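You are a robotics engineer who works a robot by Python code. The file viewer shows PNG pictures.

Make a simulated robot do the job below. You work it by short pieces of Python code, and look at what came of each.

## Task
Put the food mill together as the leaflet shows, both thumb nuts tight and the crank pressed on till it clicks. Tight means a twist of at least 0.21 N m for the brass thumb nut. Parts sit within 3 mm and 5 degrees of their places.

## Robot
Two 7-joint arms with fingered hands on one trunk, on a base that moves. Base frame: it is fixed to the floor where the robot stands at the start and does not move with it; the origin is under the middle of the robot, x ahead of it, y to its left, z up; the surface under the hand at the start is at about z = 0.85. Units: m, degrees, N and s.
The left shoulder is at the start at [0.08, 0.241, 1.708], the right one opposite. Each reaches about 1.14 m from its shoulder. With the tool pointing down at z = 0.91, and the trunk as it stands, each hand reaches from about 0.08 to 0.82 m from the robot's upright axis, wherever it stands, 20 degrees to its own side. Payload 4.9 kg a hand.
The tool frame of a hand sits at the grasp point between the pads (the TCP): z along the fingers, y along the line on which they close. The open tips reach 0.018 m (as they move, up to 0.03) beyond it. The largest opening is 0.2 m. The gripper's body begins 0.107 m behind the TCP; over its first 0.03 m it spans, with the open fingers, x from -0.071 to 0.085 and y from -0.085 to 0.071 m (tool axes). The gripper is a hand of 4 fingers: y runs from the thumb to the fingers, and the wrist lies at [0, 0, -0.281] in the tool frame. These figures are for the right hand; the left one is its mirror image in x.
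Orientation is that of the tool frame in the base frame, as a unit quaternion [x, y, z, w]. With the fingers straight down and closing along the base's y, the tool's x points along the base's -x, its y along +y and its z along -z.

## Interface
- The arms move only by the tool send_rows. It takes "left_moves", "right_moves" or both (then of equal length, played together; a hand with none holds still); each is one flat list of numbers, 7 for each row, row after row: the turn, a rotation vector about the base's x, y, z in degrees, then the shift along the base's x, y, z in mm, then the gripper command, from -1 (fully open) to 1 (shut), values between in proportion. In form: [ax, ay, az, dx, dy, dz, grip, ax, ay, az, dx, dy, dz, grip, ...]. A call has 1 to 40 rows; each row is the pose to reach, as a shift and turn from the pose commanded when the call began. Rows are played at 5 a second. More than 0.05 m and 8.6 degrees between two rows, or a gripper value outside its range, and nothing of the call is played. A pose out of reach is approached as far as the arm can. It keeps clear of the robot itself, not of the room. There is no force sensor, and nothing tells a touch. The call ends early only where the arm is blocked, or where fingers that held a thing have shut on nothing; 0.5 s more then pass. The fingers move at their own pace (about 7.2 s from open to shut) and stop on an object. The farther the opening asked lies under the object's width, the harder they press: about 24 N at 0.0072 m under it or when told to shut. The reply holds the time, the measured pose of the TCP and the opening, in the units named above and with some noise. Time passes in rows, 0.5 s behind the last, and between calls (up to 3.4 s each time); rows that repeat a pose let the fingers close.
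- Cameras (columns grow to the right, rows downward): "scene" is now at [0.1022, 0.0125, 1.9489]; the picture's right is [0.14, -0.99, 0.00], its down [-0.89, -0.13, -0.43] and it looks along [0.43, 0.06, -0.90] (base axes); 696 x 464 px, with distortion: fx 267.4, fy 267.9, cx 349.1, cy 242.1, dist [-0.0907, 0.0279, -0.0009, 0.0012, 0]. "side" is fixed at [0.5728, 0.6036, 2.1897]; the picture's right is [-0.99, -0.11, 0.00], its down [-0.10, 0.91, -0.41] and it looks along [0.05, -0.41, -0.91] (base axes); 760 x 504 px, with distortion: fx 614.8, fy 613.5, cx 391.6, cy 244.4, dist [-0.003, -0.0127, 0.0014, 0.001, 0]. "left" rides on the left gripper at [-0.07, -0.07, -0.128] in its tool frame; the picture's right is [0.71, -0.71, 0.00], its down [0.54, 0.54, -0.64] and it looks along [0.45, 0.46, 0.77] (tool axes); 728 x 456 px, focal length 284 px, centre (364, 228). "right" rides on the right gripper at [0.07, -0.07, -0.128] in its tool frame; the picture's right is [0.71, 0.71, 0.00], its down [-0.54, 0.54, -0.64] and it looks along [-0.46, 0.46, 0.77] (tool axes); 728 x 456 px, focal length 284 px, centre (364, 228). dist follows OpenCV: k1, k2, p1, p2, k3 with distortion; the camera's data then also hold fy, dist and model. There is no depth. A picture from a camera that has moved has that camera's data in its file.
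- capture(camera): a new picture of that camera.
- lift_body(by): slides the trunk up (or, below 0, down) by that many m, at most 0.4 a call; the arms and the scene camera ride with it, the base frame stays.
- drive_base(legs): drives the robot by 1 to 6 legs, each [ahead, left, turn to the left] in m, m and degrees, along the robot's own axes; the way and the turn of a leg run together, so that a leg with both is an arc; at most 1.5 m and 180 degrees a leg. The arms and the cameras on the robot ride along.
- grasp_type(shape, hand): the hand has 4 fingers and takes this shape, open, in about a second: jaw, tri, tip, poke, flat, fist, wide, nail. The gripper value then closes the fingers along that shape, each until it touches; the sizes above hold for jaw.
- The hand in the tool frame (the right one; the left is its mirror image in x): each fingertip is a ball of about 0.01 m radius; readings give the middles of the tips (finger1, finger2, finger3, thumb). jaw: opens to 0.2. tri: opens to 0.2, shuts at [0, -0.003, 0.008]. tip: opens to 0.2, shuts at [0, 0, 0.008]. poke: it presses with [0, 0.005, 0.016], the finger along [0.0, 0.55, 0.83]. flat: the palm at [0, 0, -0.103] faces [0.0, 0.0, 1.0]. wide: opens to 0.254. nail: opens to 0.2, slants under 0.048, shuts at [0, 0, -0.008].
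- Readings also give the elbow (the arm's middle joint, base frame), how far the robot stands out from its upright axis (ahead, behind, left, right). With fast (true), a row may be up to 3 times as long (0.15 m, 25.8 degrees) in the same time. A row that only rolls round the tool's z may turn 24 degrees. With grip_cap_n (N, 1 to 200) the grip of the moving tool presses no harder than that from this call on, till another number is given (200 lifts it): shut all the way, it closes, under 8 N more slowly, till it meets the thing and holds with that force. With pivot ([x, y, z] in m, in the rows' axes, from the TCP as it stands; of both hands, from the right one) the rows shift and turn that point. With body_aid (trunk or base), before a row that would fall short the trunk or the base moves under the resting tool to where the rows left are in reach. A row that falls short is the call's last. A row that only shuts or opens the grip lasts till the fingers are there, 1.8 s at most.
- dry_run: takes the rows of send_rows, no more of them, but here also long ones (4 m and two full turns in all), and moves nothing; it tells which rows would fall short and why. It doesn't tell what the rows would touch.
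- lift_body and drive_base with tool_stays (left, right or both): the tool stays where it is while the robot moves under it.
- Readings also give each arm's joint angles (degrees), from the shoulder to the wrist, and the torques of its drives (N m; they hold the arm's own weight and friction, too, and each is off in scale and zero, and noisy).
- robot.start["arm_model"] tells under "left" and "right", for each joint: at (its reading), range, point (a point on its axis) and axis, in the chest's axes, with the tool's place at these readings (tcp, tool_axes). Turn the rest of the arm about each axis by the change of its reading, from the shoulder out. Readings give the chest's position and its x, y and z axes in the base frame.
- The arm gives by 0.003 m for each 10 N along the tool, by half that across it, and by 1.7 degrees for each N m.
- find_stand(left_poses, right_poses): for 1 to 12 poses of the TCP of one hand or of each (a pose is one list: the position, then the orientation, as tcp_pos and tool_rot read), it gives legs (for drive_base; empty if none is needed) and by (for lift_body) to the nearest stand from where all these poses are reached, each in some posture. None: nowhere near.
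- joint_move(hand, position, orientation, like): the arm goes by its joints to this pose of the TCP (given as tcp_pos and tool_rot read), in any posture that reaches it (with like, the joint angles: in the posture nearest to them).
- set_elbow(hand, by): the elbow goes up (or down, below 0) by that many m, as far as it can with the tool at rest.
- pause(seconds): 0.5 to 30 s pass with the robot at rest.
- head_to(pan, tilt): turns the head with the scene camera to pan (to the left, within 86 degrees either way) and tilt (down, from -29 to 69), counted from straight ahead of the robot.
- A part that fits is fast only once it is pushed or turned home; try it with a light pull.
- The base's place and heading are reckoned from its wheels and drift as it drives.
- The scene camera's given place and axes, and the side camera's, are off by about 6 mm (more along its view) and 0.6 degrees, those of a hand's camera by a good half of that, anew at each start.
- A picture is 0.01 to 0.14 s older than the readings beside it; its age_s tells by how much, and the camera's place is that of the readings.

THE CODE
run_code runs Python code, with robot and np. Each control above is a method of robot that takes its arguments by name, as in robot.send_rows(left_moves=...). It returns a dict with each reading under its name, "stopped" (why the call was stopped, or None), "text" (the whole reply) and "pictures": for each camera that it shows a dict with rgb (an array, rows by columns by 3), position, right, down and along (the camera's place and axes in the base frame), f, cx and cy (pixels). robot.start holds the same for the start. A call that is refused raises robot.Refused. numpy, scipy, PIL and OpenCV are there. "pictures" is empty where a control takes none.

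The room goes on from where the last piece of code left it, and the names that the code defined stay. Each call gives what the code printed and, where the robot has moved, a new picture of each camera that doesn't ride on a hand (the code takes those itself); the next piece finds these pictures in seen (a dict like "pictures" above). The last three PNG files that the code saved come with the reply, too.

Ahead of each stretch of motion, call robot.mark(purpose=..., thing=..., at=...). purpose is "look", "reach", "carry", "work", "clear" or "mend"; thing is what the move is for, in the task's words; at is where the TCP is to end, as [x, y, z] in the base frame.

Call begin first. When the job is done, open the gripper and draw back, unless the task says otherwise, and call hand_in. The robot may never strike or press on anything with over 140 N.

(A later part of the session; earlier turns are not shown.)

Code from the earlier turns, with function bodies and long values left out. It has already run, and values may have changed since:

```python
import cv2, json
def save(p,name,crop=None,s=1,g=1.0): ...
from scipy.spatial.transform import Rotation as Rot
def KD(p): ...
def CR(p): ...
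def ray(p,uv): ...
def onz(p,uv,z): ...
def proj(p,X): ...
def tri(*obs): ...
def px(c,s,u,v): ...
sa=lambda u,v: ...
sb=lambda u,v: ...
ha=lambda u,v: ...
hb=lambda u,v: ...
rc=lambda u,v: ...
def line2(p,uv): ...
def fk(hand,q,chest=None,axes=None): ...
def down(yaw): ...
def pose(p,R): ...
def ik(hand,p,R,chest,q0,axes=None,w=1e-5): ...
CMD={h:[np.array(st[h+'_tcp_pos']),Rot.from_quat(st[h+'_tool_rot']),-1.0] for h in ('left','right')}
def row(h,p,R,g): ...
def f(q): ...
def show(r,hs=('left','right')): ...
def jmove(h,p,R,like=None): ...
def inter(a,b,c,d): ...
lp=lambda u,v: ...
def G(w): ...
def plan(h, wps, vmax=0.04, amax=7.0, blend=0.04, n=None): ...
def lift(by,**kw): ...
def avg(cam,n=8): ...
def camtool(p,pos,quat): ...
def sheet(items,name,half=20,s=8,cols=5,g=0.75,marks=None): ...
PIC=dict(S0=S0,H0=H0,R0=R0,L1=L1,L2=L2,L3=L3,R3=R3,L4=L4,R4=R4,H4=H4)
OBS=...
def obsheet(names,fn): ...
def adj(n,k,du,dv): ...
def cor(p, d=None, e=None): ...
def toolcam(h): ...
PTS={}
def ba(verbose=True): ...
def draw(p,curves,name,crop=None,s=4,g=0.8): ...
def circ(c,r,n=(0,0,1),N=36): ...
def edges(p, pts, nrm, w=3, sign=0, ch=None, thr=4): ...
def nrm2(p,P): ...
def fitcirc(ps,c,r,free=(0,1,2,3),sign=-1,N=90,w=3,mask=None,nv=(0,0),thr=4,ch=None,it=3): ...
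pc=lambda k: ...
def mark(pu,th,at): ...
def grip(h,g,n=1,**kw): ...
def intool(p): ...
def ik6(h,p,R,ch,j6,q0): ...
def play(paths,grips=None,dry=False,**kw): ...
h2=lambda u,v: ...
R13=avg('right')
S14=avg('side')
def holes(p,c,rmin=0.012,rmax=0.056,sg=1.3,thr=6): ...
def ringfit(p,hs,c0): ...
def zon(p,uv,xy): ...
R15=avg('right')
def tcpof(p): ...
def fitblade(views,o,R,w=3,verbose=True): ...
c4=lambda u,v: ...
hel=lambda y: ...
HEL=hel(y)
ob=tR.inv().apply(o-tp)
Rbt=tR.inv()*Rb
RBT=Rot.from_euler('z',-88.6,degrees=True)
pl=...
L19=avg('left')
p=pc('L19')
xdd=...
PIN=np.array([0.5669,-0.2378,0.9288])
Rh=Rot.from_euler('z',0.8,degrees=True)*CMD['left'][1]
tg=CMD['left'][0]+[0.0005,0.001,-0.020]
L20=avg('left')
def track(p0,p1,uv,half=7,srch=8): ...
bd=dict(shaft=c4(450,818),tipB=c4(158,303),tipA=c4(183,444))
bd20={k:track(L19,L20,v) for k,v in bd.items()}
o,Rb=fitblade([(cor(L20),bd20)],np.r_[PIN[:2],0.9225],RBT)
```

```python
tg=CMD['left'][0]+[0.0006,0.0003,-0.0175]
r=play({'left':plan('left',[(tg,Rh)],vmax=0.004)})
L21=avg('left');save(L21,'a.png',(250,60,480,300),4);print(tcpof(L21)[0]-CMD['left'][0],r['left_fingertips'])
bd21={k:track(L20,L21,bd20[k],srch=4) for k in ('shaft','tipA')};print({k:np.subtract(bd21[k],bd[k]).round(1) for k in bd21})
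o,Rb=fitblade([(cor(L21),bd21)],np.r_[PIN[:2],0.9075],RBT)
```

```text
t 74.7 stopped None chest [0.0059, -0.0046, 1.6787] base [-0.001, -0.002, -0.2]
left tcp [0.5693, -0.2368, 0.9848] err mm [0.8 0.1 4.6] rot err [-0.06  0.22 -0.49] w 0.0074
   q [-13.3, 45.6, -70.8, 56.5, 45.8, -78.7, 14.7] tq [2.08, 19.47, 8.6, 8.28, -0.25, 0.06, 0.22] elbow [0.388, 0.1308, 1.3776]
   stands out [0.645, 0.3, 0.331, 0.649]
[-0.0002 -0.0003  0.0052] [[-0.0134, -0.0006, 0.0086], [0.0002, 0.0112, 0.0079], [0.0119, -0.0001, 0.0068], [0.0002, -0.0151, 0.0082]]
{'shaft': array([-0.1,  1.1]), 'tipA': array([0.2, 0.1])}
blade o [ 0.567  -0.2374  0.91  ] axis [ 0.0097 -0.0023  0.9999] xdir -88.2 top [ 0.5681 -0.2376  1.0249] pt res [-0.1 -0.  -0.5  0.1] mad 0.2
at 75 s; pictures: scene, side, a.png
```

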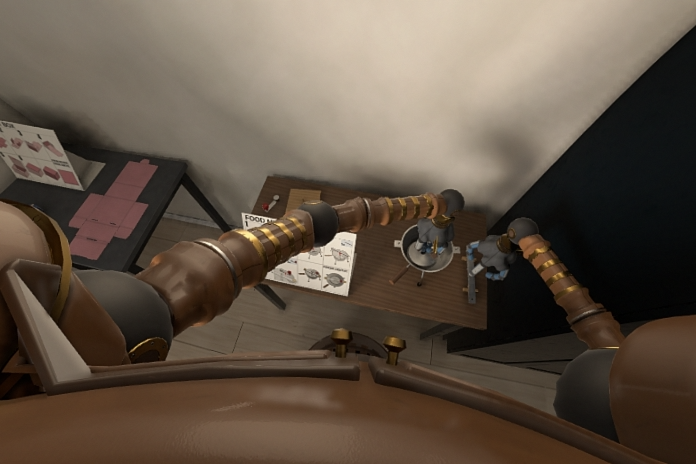

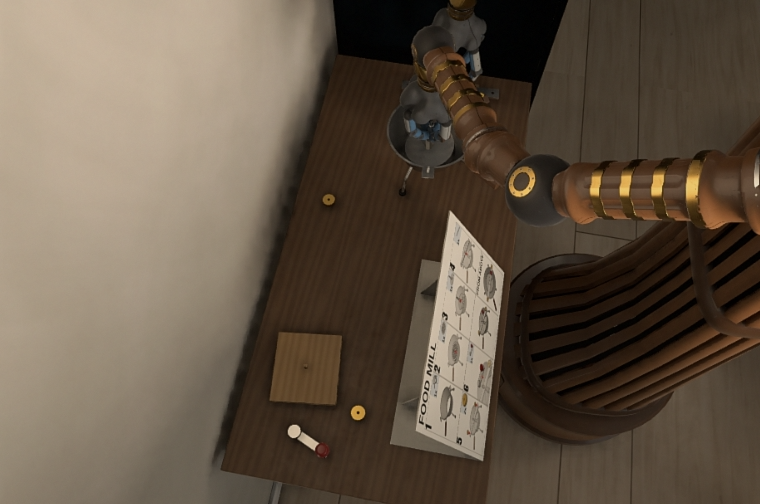

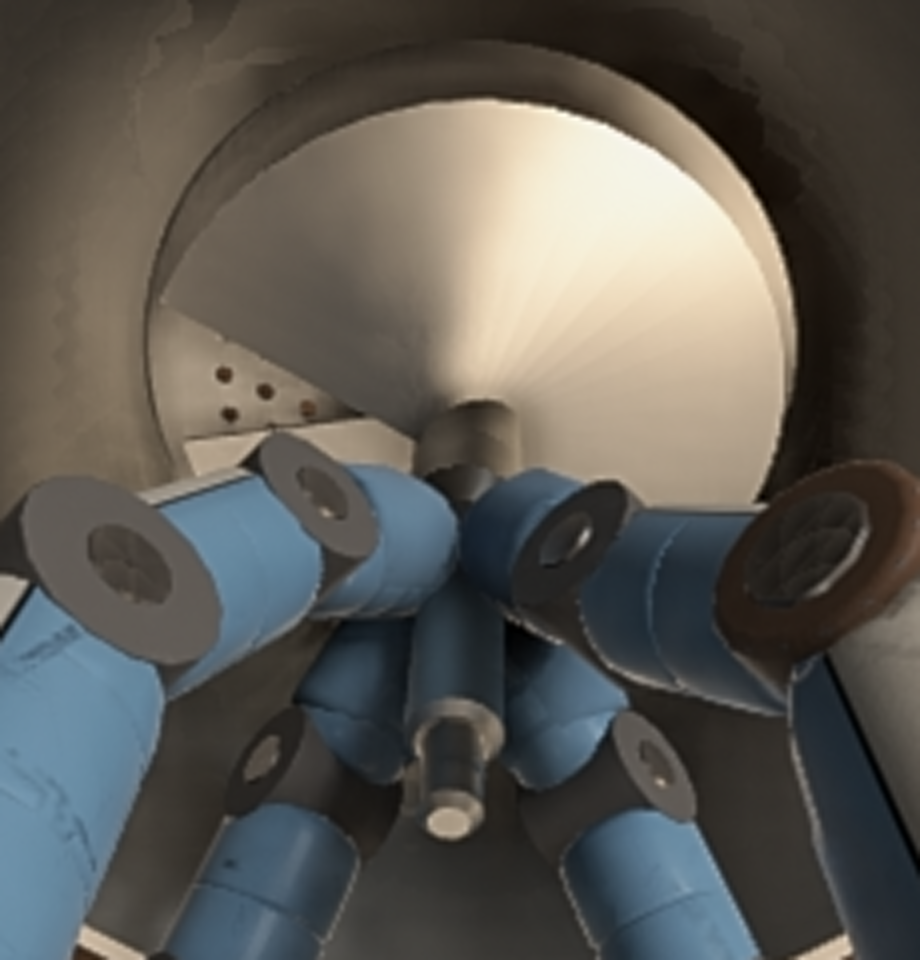

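```python
mark('clear','blade',CMD['left'][0]+[0,0,0.105])
tg=CMD['left'][0]+[0,0,0.004]
r=play({'left':[(tg,Rh)]*2},{'left':[1.0,G(0.05)]});print(r['left_fingertips'])
L22=avg('left');save(L22,'a.png',(250,60,480,300),4)
r=robot.set_elbow(hand='right',by=-0.125);show(r,['right']);print(r['stands out'])
```

```text
t 76.3 stopped None chest [0.0062, -0.0047, 1.679] base [-0.001, -0.002, -0.2]
left tcp [0.5676, -0.2362, 0.9827] err mm [-0.9  0.7 -1.5] rot err [-0.13  0.07 -0.6 ] w 0.0497
   q [-13.2, 45.5, -70.9, 56.7, 45.6, -78.8, 14.9] tq [0.98, 22.77, 10.6, 12.76, 0.22, -0.13, 0.29] elbow [0.3935, 0.1287, 1.3723]
   stands out [0.645, 0.3, 0.33, 0.65]
[[-0.0349, 0.0007, 0.0083], [0.0003, 0.0342, 0.0082], [0.0342, 0.0, 0.0082], [0.0003, -0.0351, 0.0077]]
t 78.8 stopped None chest [0.0058, -0.0033, 1.678] base [-0.001, -0.002, -0.2]
right tcp [0.5278, -0.4566, 0.9591] err mm [-0.2  0.4 -0.9] rot err [0.49 0.33 0.28] w 0.0711
   q [86.4, 11.8, -70.8, 91.8, 11.5, -95.8, -150.0] tq [1.06, 17.8, 5.19, 19.58, -0.04, 0.19, -0.02] elbow [0.1248, -0.3447, 1.2434]
[0.645, 0.3, 0.331, 0.586]
at 79 s; pictures: scene, side, a.png
```

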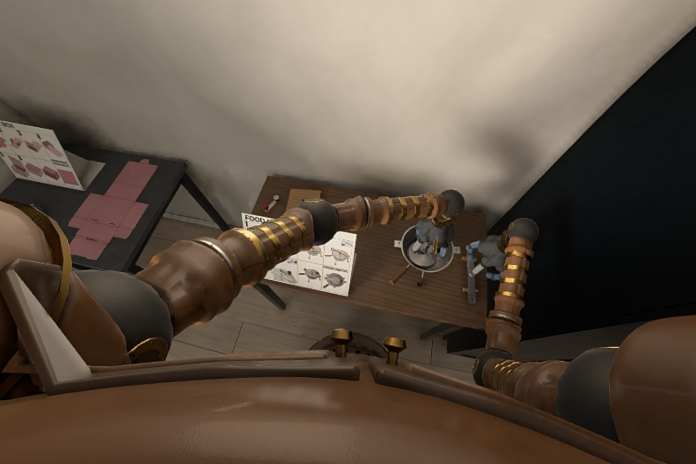

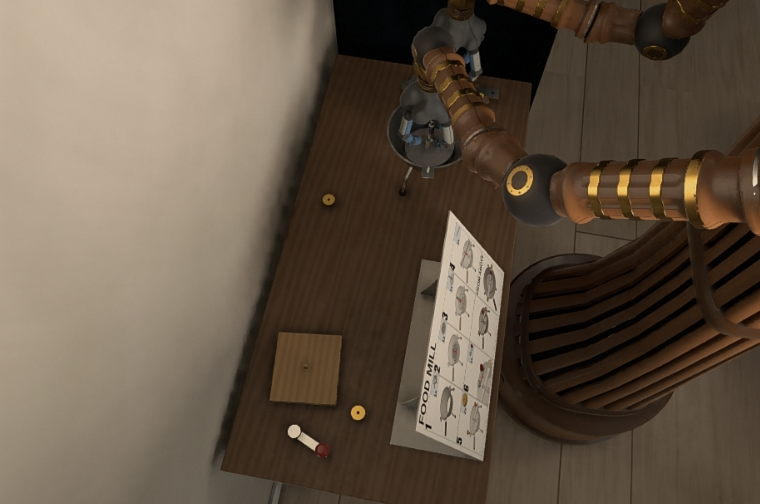

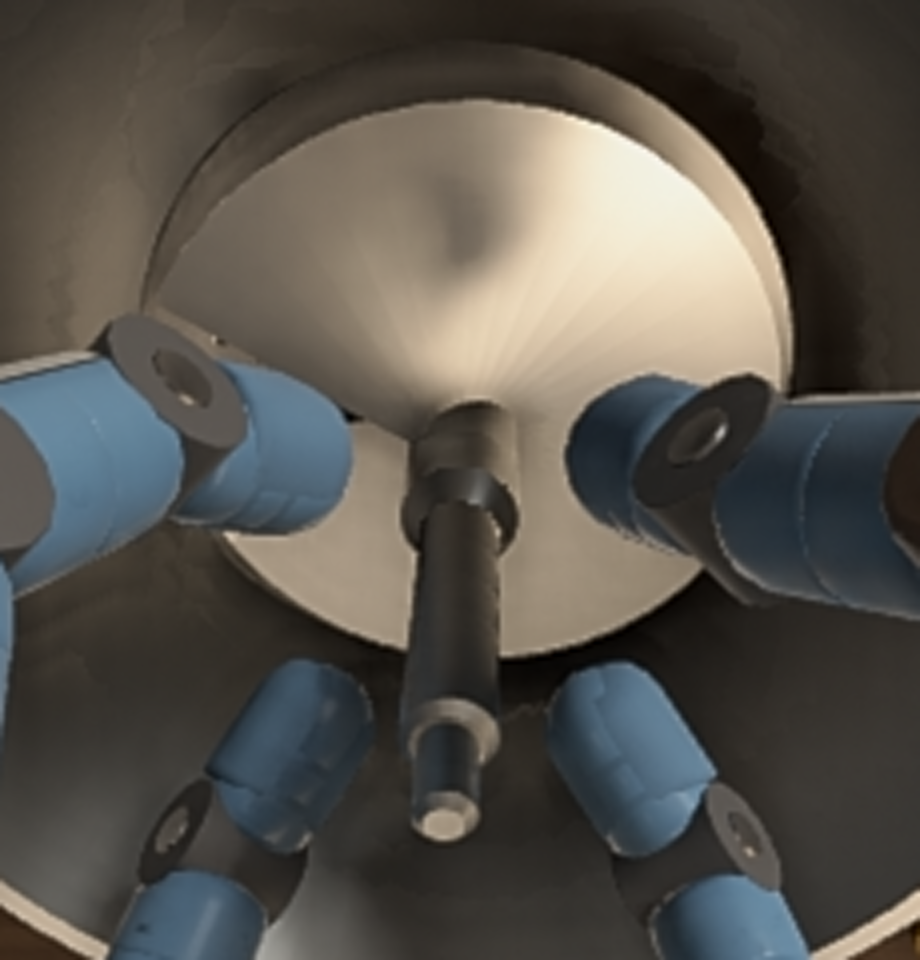

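```python
r=lift(0.10,tool_stays='right');print(r['stands out'])
L23=avg('left');S23=avg('side');R23=avg('right');save(L23,'a.png',None,2);save(R23,'b.png',(250,85,480,190),6);save(L19,'c.png',(60,0,230,200),6,0.6)
```

```text
t 80.9 stopped None chest [0.0065, -0.0036, 1.778] base [-0.001, -0.002, -0.2]
left tcp [0.5688, -0.2364, 1.0826] err mm [ 0.3  0.5 -1.6] rot err [-0.13  0.07 -0.6 ] w 0.0499
   q [-13.1, 46.1, -72.1, 56.7, 46.6, -78.4, 15.4] tq [2.14, 23.65, 11.13, 13.08, 0.08, -0.3, 0.22] elbow [0.3921, 0.1295, 1.475]
right tcp [0.529, -0.4566, 0.9603] err mm [1.  0.4 0.3] rot err [0.49 0.33 0.28] w 0.0711
   q [80.5, 13.5, -69.3, 76.0, 13.0, -81.3, -149.0] tq [0.91, 19.33, 5.65, 18.49, -0.02, 0.07, -0.09] elbow [0.1375, -0.351, 1.3479]
[0.644, 0.3, 0.331, 0.586]
at 81 s; pictures: scene, side, a.png, b.png, c.png
```

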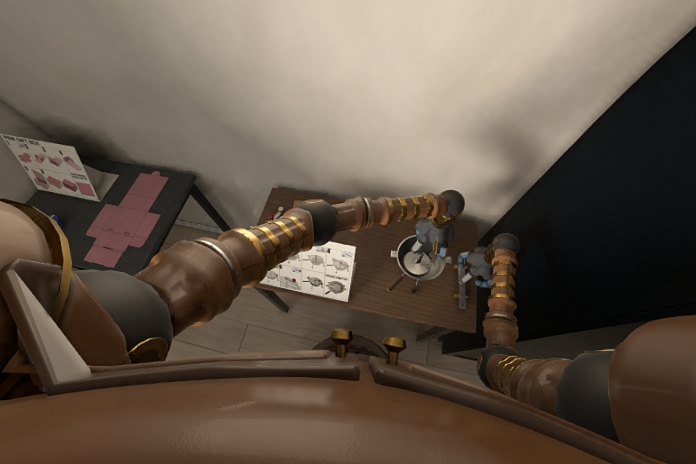

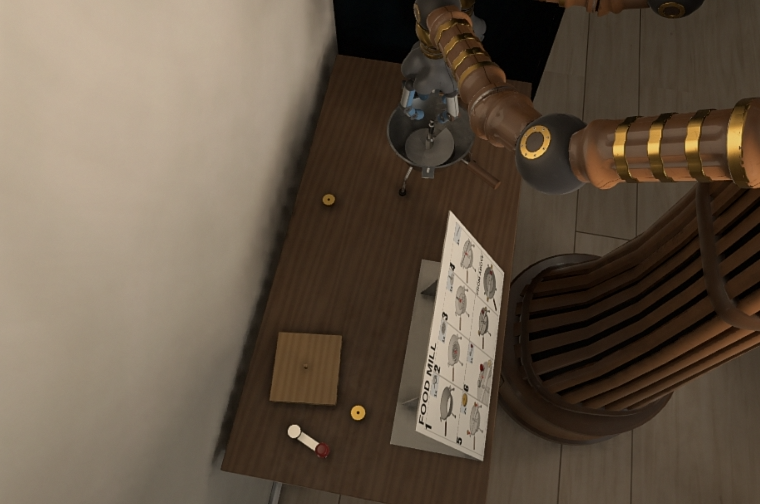

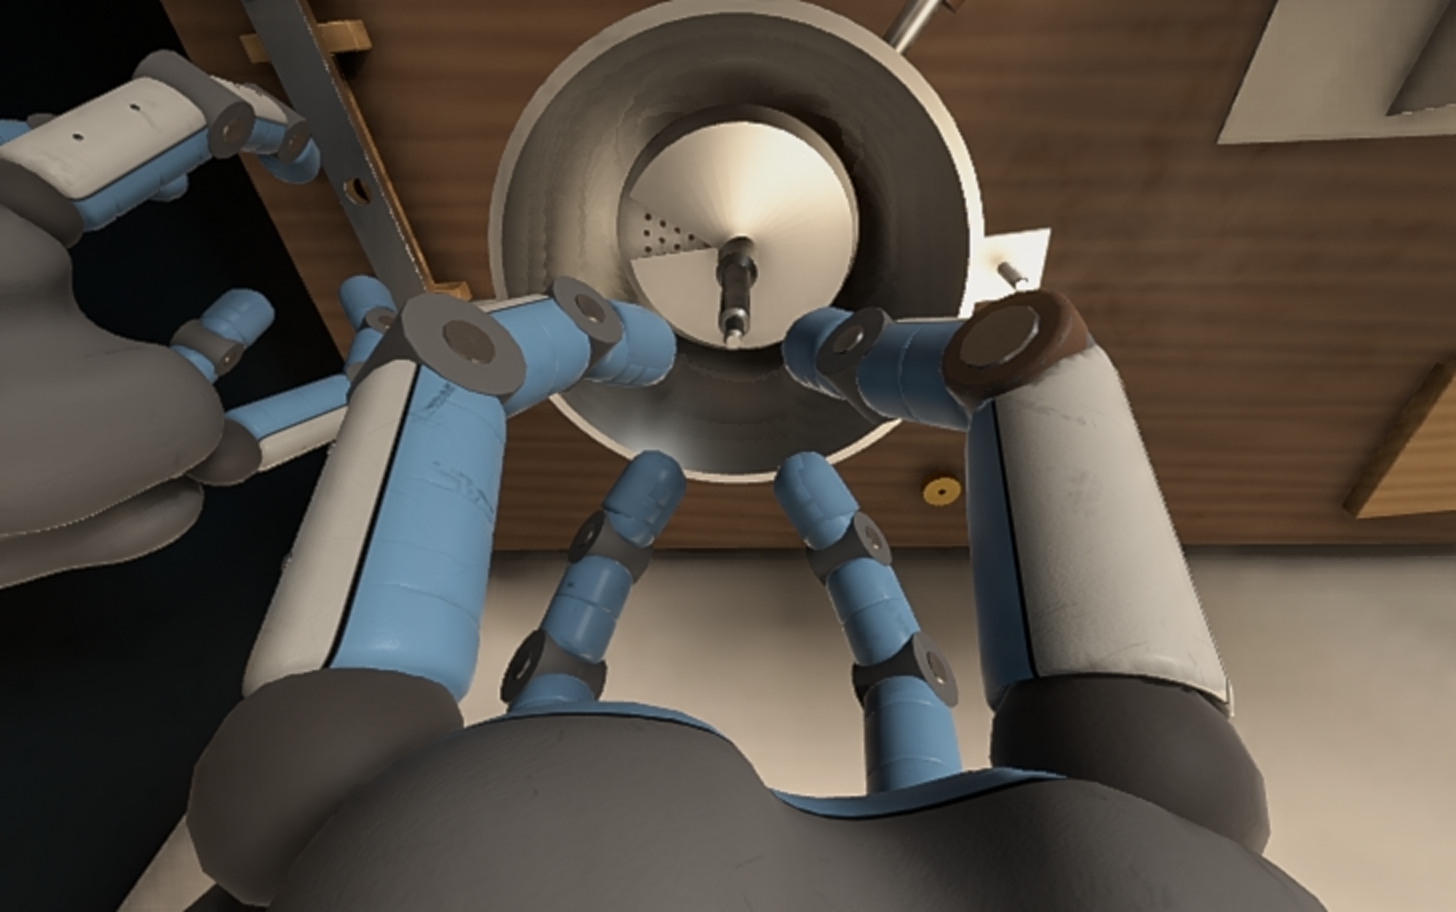

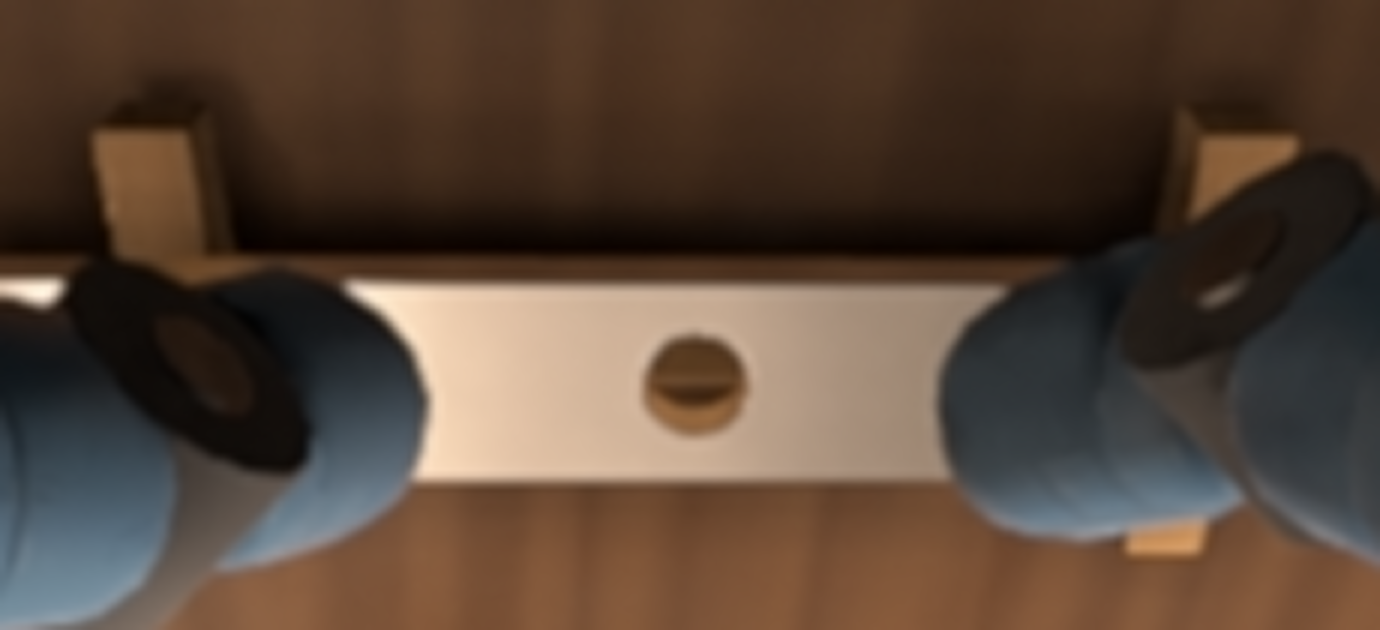

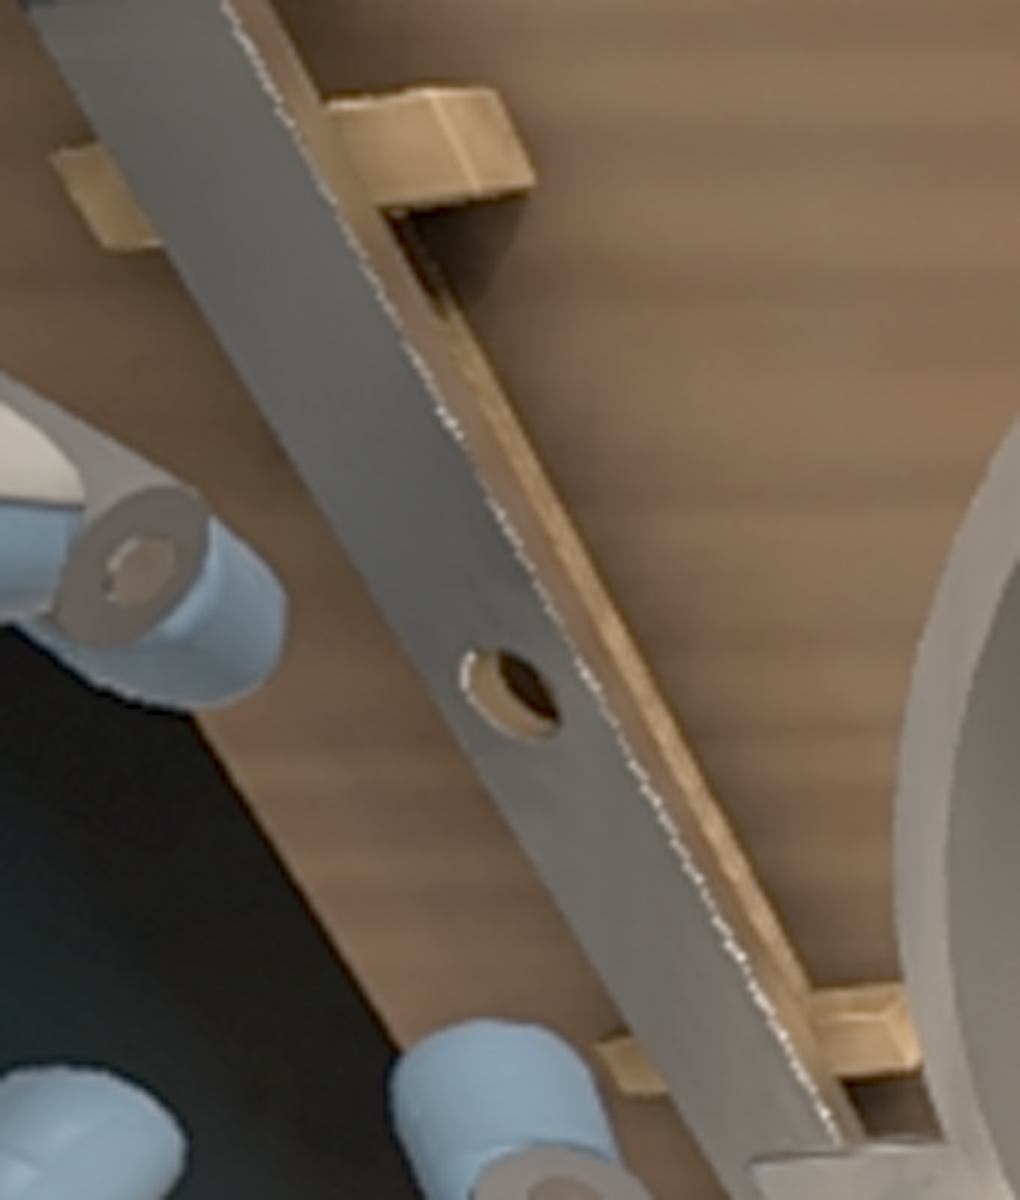

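```python
PIC.update(L22=L22,L23=L23,R23=R23,S23=S23)
c6=lambda u,v:px((250,85),6,u,v)
OBS['barC'].update(R23=c6(694,385),L23=h2(357,191));OBS['nut1']['L23']=h2(941.5,491.5);OBS['tab2']['L23']=h2(1050,228);OBS['stand']['L23']=h2(1219,144);OBS['b1']['L23']=h2(1356,519)
OBS['shaft2']=dict(L22=c4(444,824),L23=h2(733,343))
OBS['studR']['R23']=track(R15,R23,OBS['studR']['R15'])
ba(['studL','studR','barC','shaft2','nut1','tab2'])
o,Rb=fitblade([(pc('L23'),dict(shaft=h2(733,343),tipA=h2(630,261),tipB=h2(627,197)))],np.r_[PIN[:2],0.909],RBT)
o,Rb=fitblade([(pc('L22'),dict(shaft=c4(444,824)))],np.r_[PIN[:2],0.909],RBT)
p=pc('R23');zb=PTS['barC'][2]
e1=[onz(p,c6(*q),zb) for q in [(20,281),(400,283),(990,287)]];e2=[onz(p,c6(*q),zb) for q in [(430,482),(940,481)]];print(e1,e2)
def ony(p,uv,y):
    o,d=ray(p,uv);return o+d*(y-o[1])/d[1]
print('lower edge',ony(p,c6(700,255),e1[1][1]))
p=pc('L19');cc=lambda u,v:px((60,0),6,u,v)
e3=[onz(p,cc(*q),zb) for q in [(225,2),(838,1135),(25,8),(720,1180)]];print(e3,ony(p,cc(325,100),e3[0][1]),ony(p,cc(845,1085),e3[1][1]))
```

```text
left [-0.15 -0.42 -6.78 -0.05 -0.14 -0.22] sd [0.41 0.43 0.88 0.08 0.07 0.07]
right [-0.53  2.13  1.62 -0.14  0.25  0.21] sd [0.39 0.42 0.79 0.08 0.08 0.07]
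scene [ 1.02  0.72 -4.13 -0.22  0.33 -0.09] sd [2.95 2.76 1.83 0.16 0.15 0.11]
side [-1.89 -0.23 11.61  0.06  0.45  0.11] sd [3.44 2.84 1.69 0.11 0.14 0.07]
nut1 [ 0.796  -0.0931  0.8662] [0.7 0.5 1. ] {'S0': 0.1, 'H0': 0.4, 'R0': 0.1, 'R3': 0.4, 'L3': 0.2, 'L2': 0.2, 'H4': 0.2, 'R14': 0.4, 'L23': 0.1}
tab2 [ 0.5501 -0.1102  0.9844] [0.5 0.4 0.9] {'S0': 0.5, 'H0': 0.1, 'R0': 0.4, 'R9': 0.4, 'R11': 0.1, 'L19': 0.1, 'L23': 0.2}
studL [ 0.5644 -0.1257  1.0039] [0.5 0.4 0.8] {'S0': 0.0, 'H0': 0.4, 'R0': 0.5, 'R8': 0.2, 'R9': 0.4, 'R11': 0.1, 'L19': 0.1}
studR [ 0.5693 -0.3503  1.0047] [0.4 0.5 0.7] {'S0': 0.7, 'H0': 0.4, 'R9': 1.1, 'R11': 0.3, 'R15': 0.2, 'L19': 0.3, 'R23': 0.2}
barC [ 0.526  -0.4537  0.8734] [0.4 0.5 0.8] {'S0': 0.2, 'R9': 0.3, 'R11': 0.2, 'H8': 0.1, 'R15': 0.1, 'L19': 0.2, 'R23': 0.2, 'L23': 0.2}
shaft2 [ 0.5672 -0.2371  1.0252] [1.3 0.5 2. ] {'L22': 0.0, 'L23': 0.0}
blade o [ 0.5672 -0.2371  0.91  ] axis [ 0.0004 -0.0005  1.    ] xdir -88.0 top [ 0.5672 -0.2371  1.0249] pt res [-0.  -0.1 -0.3 -0.1  0.   0.2] mad 0.19
blade o [ 0.5668 -0.237   0.9108] axis [-0.0012 -0.      1.    ] xdir -86.4 top [ 0.5667 -0.237   1.0257] pt res [0. 0.] mad 0.13
[array([ 0.6122, -0.4682,  0.8734]), array([ 0.5638, -0.4678,  0.8734]), array([ 0.488 , -0.467 ,  0.8734])] [array([ 0.5627, -0.4396,  0.8734]), array([ 0.4918, -0.4394,  0.8734])]
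lower edge [ 0.5252 -0.4678  0.8643]
[array([ 0.4393, -0.4389,  0.8734]), array([ 0.6098, -0.4392,  0.8734]), array([ 0.4367, -0.4659,  0.8734]), array([ 0.617 , -0.4674,  0.8734])] [ 0.4498 -0.4389  0.8648] [ 0.6038 -0.4392  0.8646]
at 81 s; pictures: none, as the robot has not moved
```

```python
print(tcpof(R23)[0]-CMD['right'][0],(tcpof(R23)[1]*CMD['right'][1].inv()).as_rotvec(degrees=True))
pb=np.array([0.5256,-0.4539,0.8765]);Rbar=Rot.from_rotvec([-0.4,-0.3,0],degrees=True)*down(44.4)
mark('reach','cross bar',pb)
pl=plan('left',[([0.60,-0.2,1.14],down(-135)),([0.70,0.02,1.20],down(-85)),([0.675,0.39,1.20],down(0))],n=28)
pr=plan('right',[(pb,Rbar)],n=12);pr=[(CMD['right'][0],CMD['right'][1])]*16+pr
play({'left':pl,'right':pr},dry=True)
r=play({'left':pl,'right':pr})
R24=avg('right');L24=avg('left');S24=avg('side');save(R24,'a.png',None,2);save(L24,'b.png',None,1.5)
print(tcpof(R24)[0],r['right_fingertips'])
```

```text
[ 0.0005  0.0001 -0.0001] [0.4291 0.3959 0.1181]
28 rows: every row is in reach
left fingertips at the last pose, as now bent (base frame): [[0.71, 0.39, 1.192], [0.675, 0.425, 1.192], [0.64, 0.39, 1.192], [0.675, 0.355, 1.192]]
right fingertips at the last pose, as now bent (base frame): [[0.493, -0.485, 0.868], [0.494, -0.421, 0.868], [0.557, -0.422, 0.868], [0.557, -0.485, 0.868]]
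t 87.5 stopped None chest [0.0066, 0.0003, 1.7792] base [-0.001, -0.002, -0.2]
left tcp [0.674, 0.3907, 1.1993] err mm [-1.   0.7 -0.7] rot err [ 0.11  0.11 -0.34] w 0.0499
   q [48.2, 29.0, -48.9, 87.8, 22.3, -106.6, 93.2] tq [0.71, 17.36, 6.89, 17.28, 0.06, 0.0, 0.25] elbow [0.2652, 0.401, 1.3996]
right tcp [0.526, -0.4518, 0.8765] err mm [0.4 2.1 0. ] rot err [0.29 0.26 0.37] w 0.0711
   q [70.5, 17.5, -67.5, 59.0, 17.6, -66.6, -145.8] tq [0.4, 23.81, 6.16, 16.14, 0.02, 0.13, -0.06] elbow [0.1635, -0.3681, 1.3603]
   stands out [0.768, 0.3, 0.476, 0.58]
[ 0.5246 -0.4514  0.8781] [[0.045, -0.0004, 0.0081], [0.0002, 0.0447, 0.0083], [-0.0447, 0.0003, 0.0077], [0.0, -0.0449, 0.0077]]
at 88 s; pictures: scene, side, a.png, b.png
```

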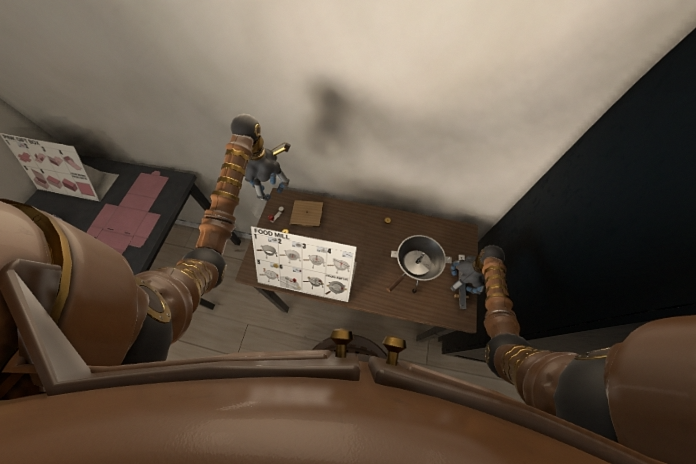

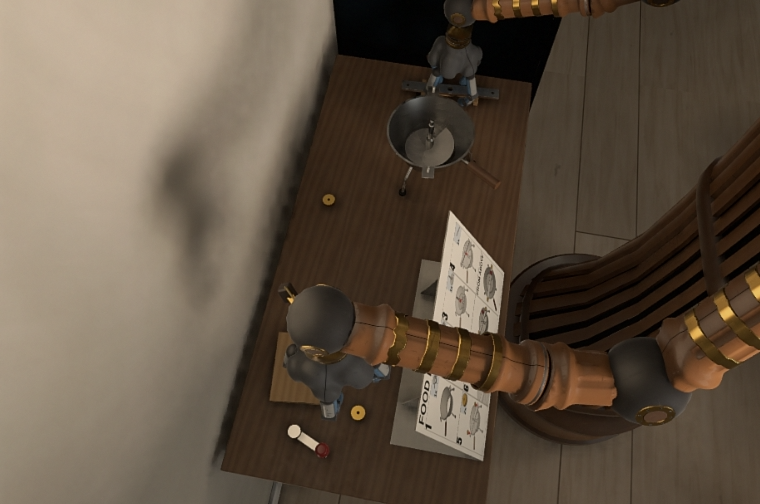

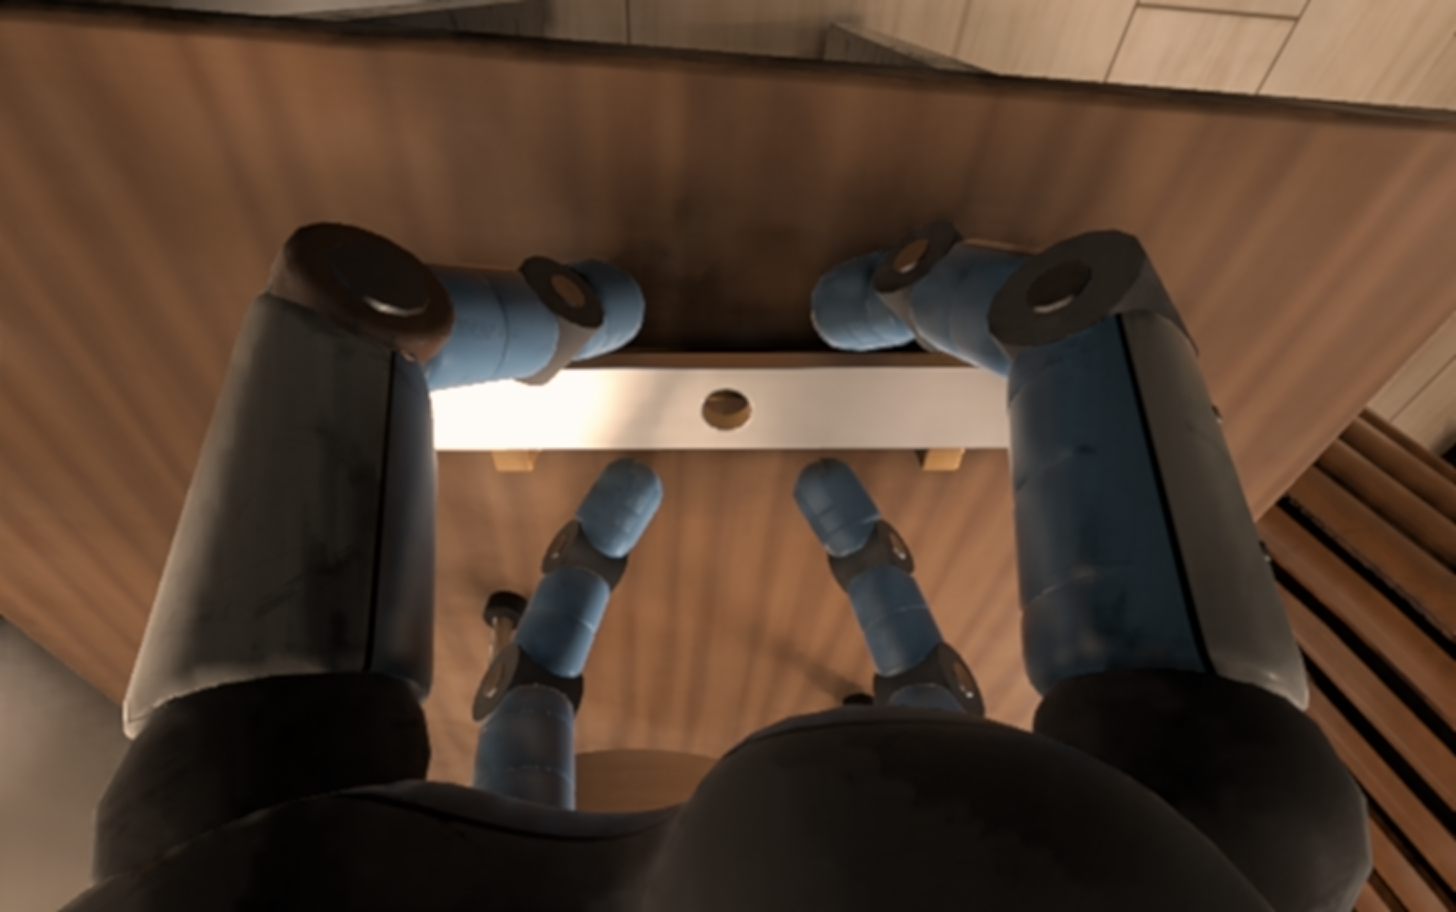

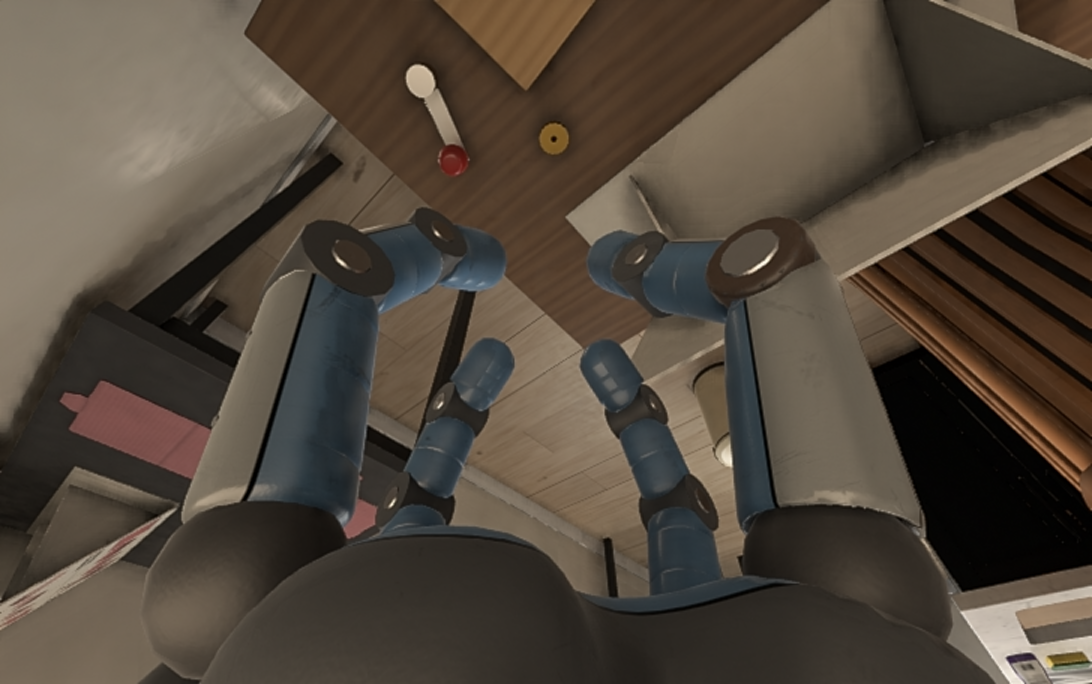

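```python
PIC['R24']=R24;OBS['barC']['R24']=h2(726.5,410)
xh=fitcirc([pc('R23'),R24,pc('L19')],PTS['barC'],0.007,sign=0,w=2.5,N=40)
t=intool(R24);X=onz(cor(R24),h2(726.5,410),0.8734);tp,tR=tcpof(R24);print(X,X-tp)
print([onz(cor(R24),h2(*q),0.8734) for q in [(600,368),(950,367),(450,450),(1000,448)]])
d=X-tp;tg=CMD['right'][0]+[d[0],d[1],-0.0008]
r=play({'right':[(tg,Rbar)]*4},{'right':[G(0.06),G(0.05),1,1]});print(r['right_fingertips'])
R25=avg('right');save(R25,'a.png',None,2)
```

```text
circ [ 0.5255 -0.4535  0.874   0.0072  0.      0.    ] n [40, 40, 35] mad 0.3
[ 0.5249 -0.453   0.8734] [ 0.0004 -0.0017 -0.0047]
[array([ 0.5589, -0.4672,  0.8734]), array([ 0.4644, -0.4667,  0.8734]), array([ 0.6085, -0.439 ,  0.8734]), array([ 0.4423, -0.4383,  0.8734])]
t 89.6 stopped None chest [0.0068, 0.0001, 1.7792] base [-0.001, -0.002, -0.2]
right tcp [0.5255, -0.4546, 0.8755] err mm [-0.5  1.  -0.2] rot err [0.4  0.3  0.37] w 0.0476
   q [70.5, 17.7, -67.4, 58.7, 17.8, -66.4, -146.0] tq [0.57, 24.97, 6.22, 16.9, 0.04, 0.13, -0.08] elbow [0.1684, -0.3715, 1.3577]
   stands out [0.768, 0.3, 0.475, 0.583]
[[0.0249, -0.0052, 0.0044], [-0.0046, 0.025, 0.0044], [-0.0256, 0.0046, 0.0039], [0.0004, -0.0283, 0.005]]
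at 90 s; pictures: scene, side, a.png
```

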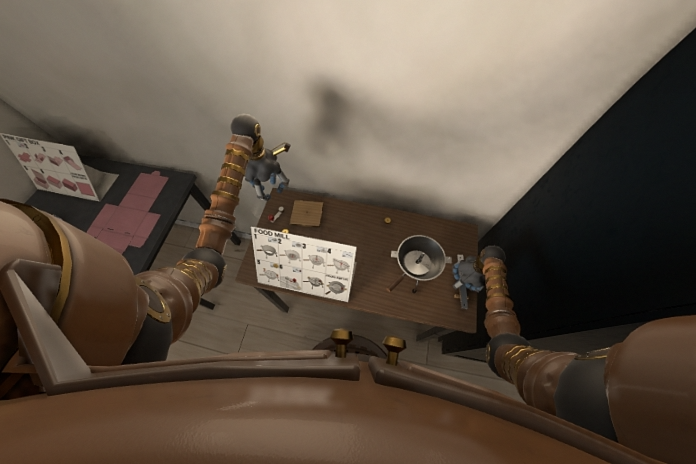

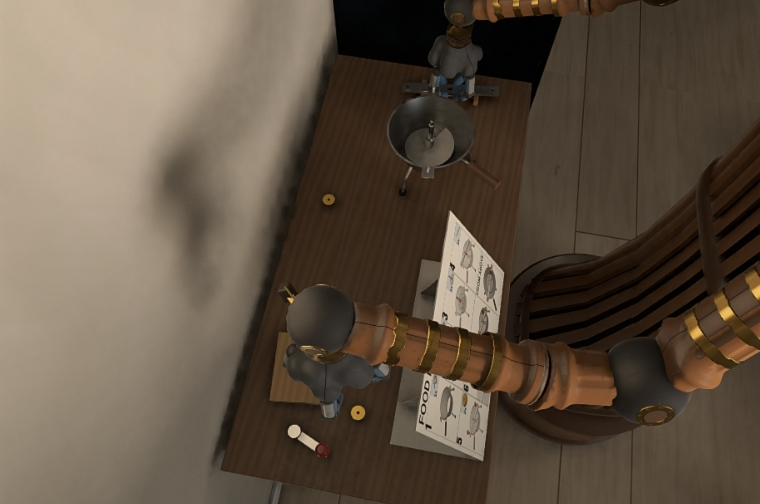

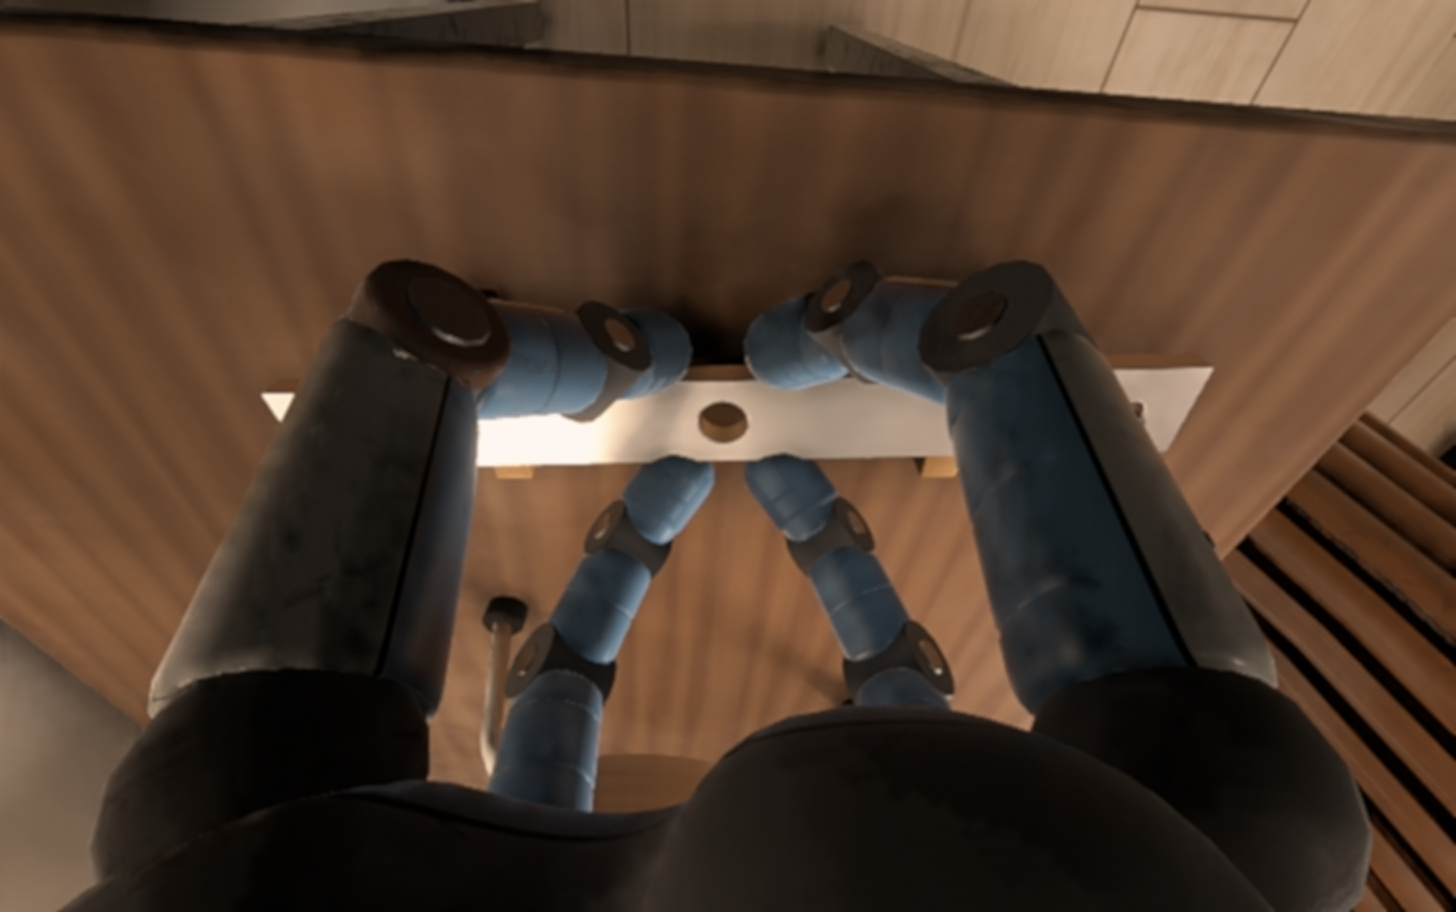

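```python
mark('carry','cross bar',[*PIN[:2],0.995])
r=play({'right':plan('right',[(CMD['right'][0]+[0,0,0.025],Rbar)],vmax=0.008)});print(r['right_fingertips'])
R26=avg('right');S26=avg('side');save(R26,'a.png',None,2);save(S26,'b.png',(385,50,515,120),9,0.55)
```

```text
t 91.0 stopped None chest [0.0067, 0.0001, 1.7792] base [-0.001, -0.002, -0.2]
right tcp [0.5258, -0.4539, 0.9012] err mm [-0.2  1.7  0.5] rot err [0.29 0.26 0.37] w 0.048
   q [74.4, 15.8, -67.9, 64.7, 15.5, -71.1, -147.1] tq [-0.13, 23.7, 6.3, 17.39, 0.14, 0.13, -0.04] elbow [0.1526, -0.3639, 1.3497]
   stands out [0.768, 0.3, 0.475, 0.583]
[[0.0248, -0.0031, 0.004], [-0.0046, 0.025, 0.0044], [-0.0257, 0.0026, 0.0047], [0.0004, -0.0283, 0.005]]
at 91 s; pictures: scene, side, a.png, b.png
```

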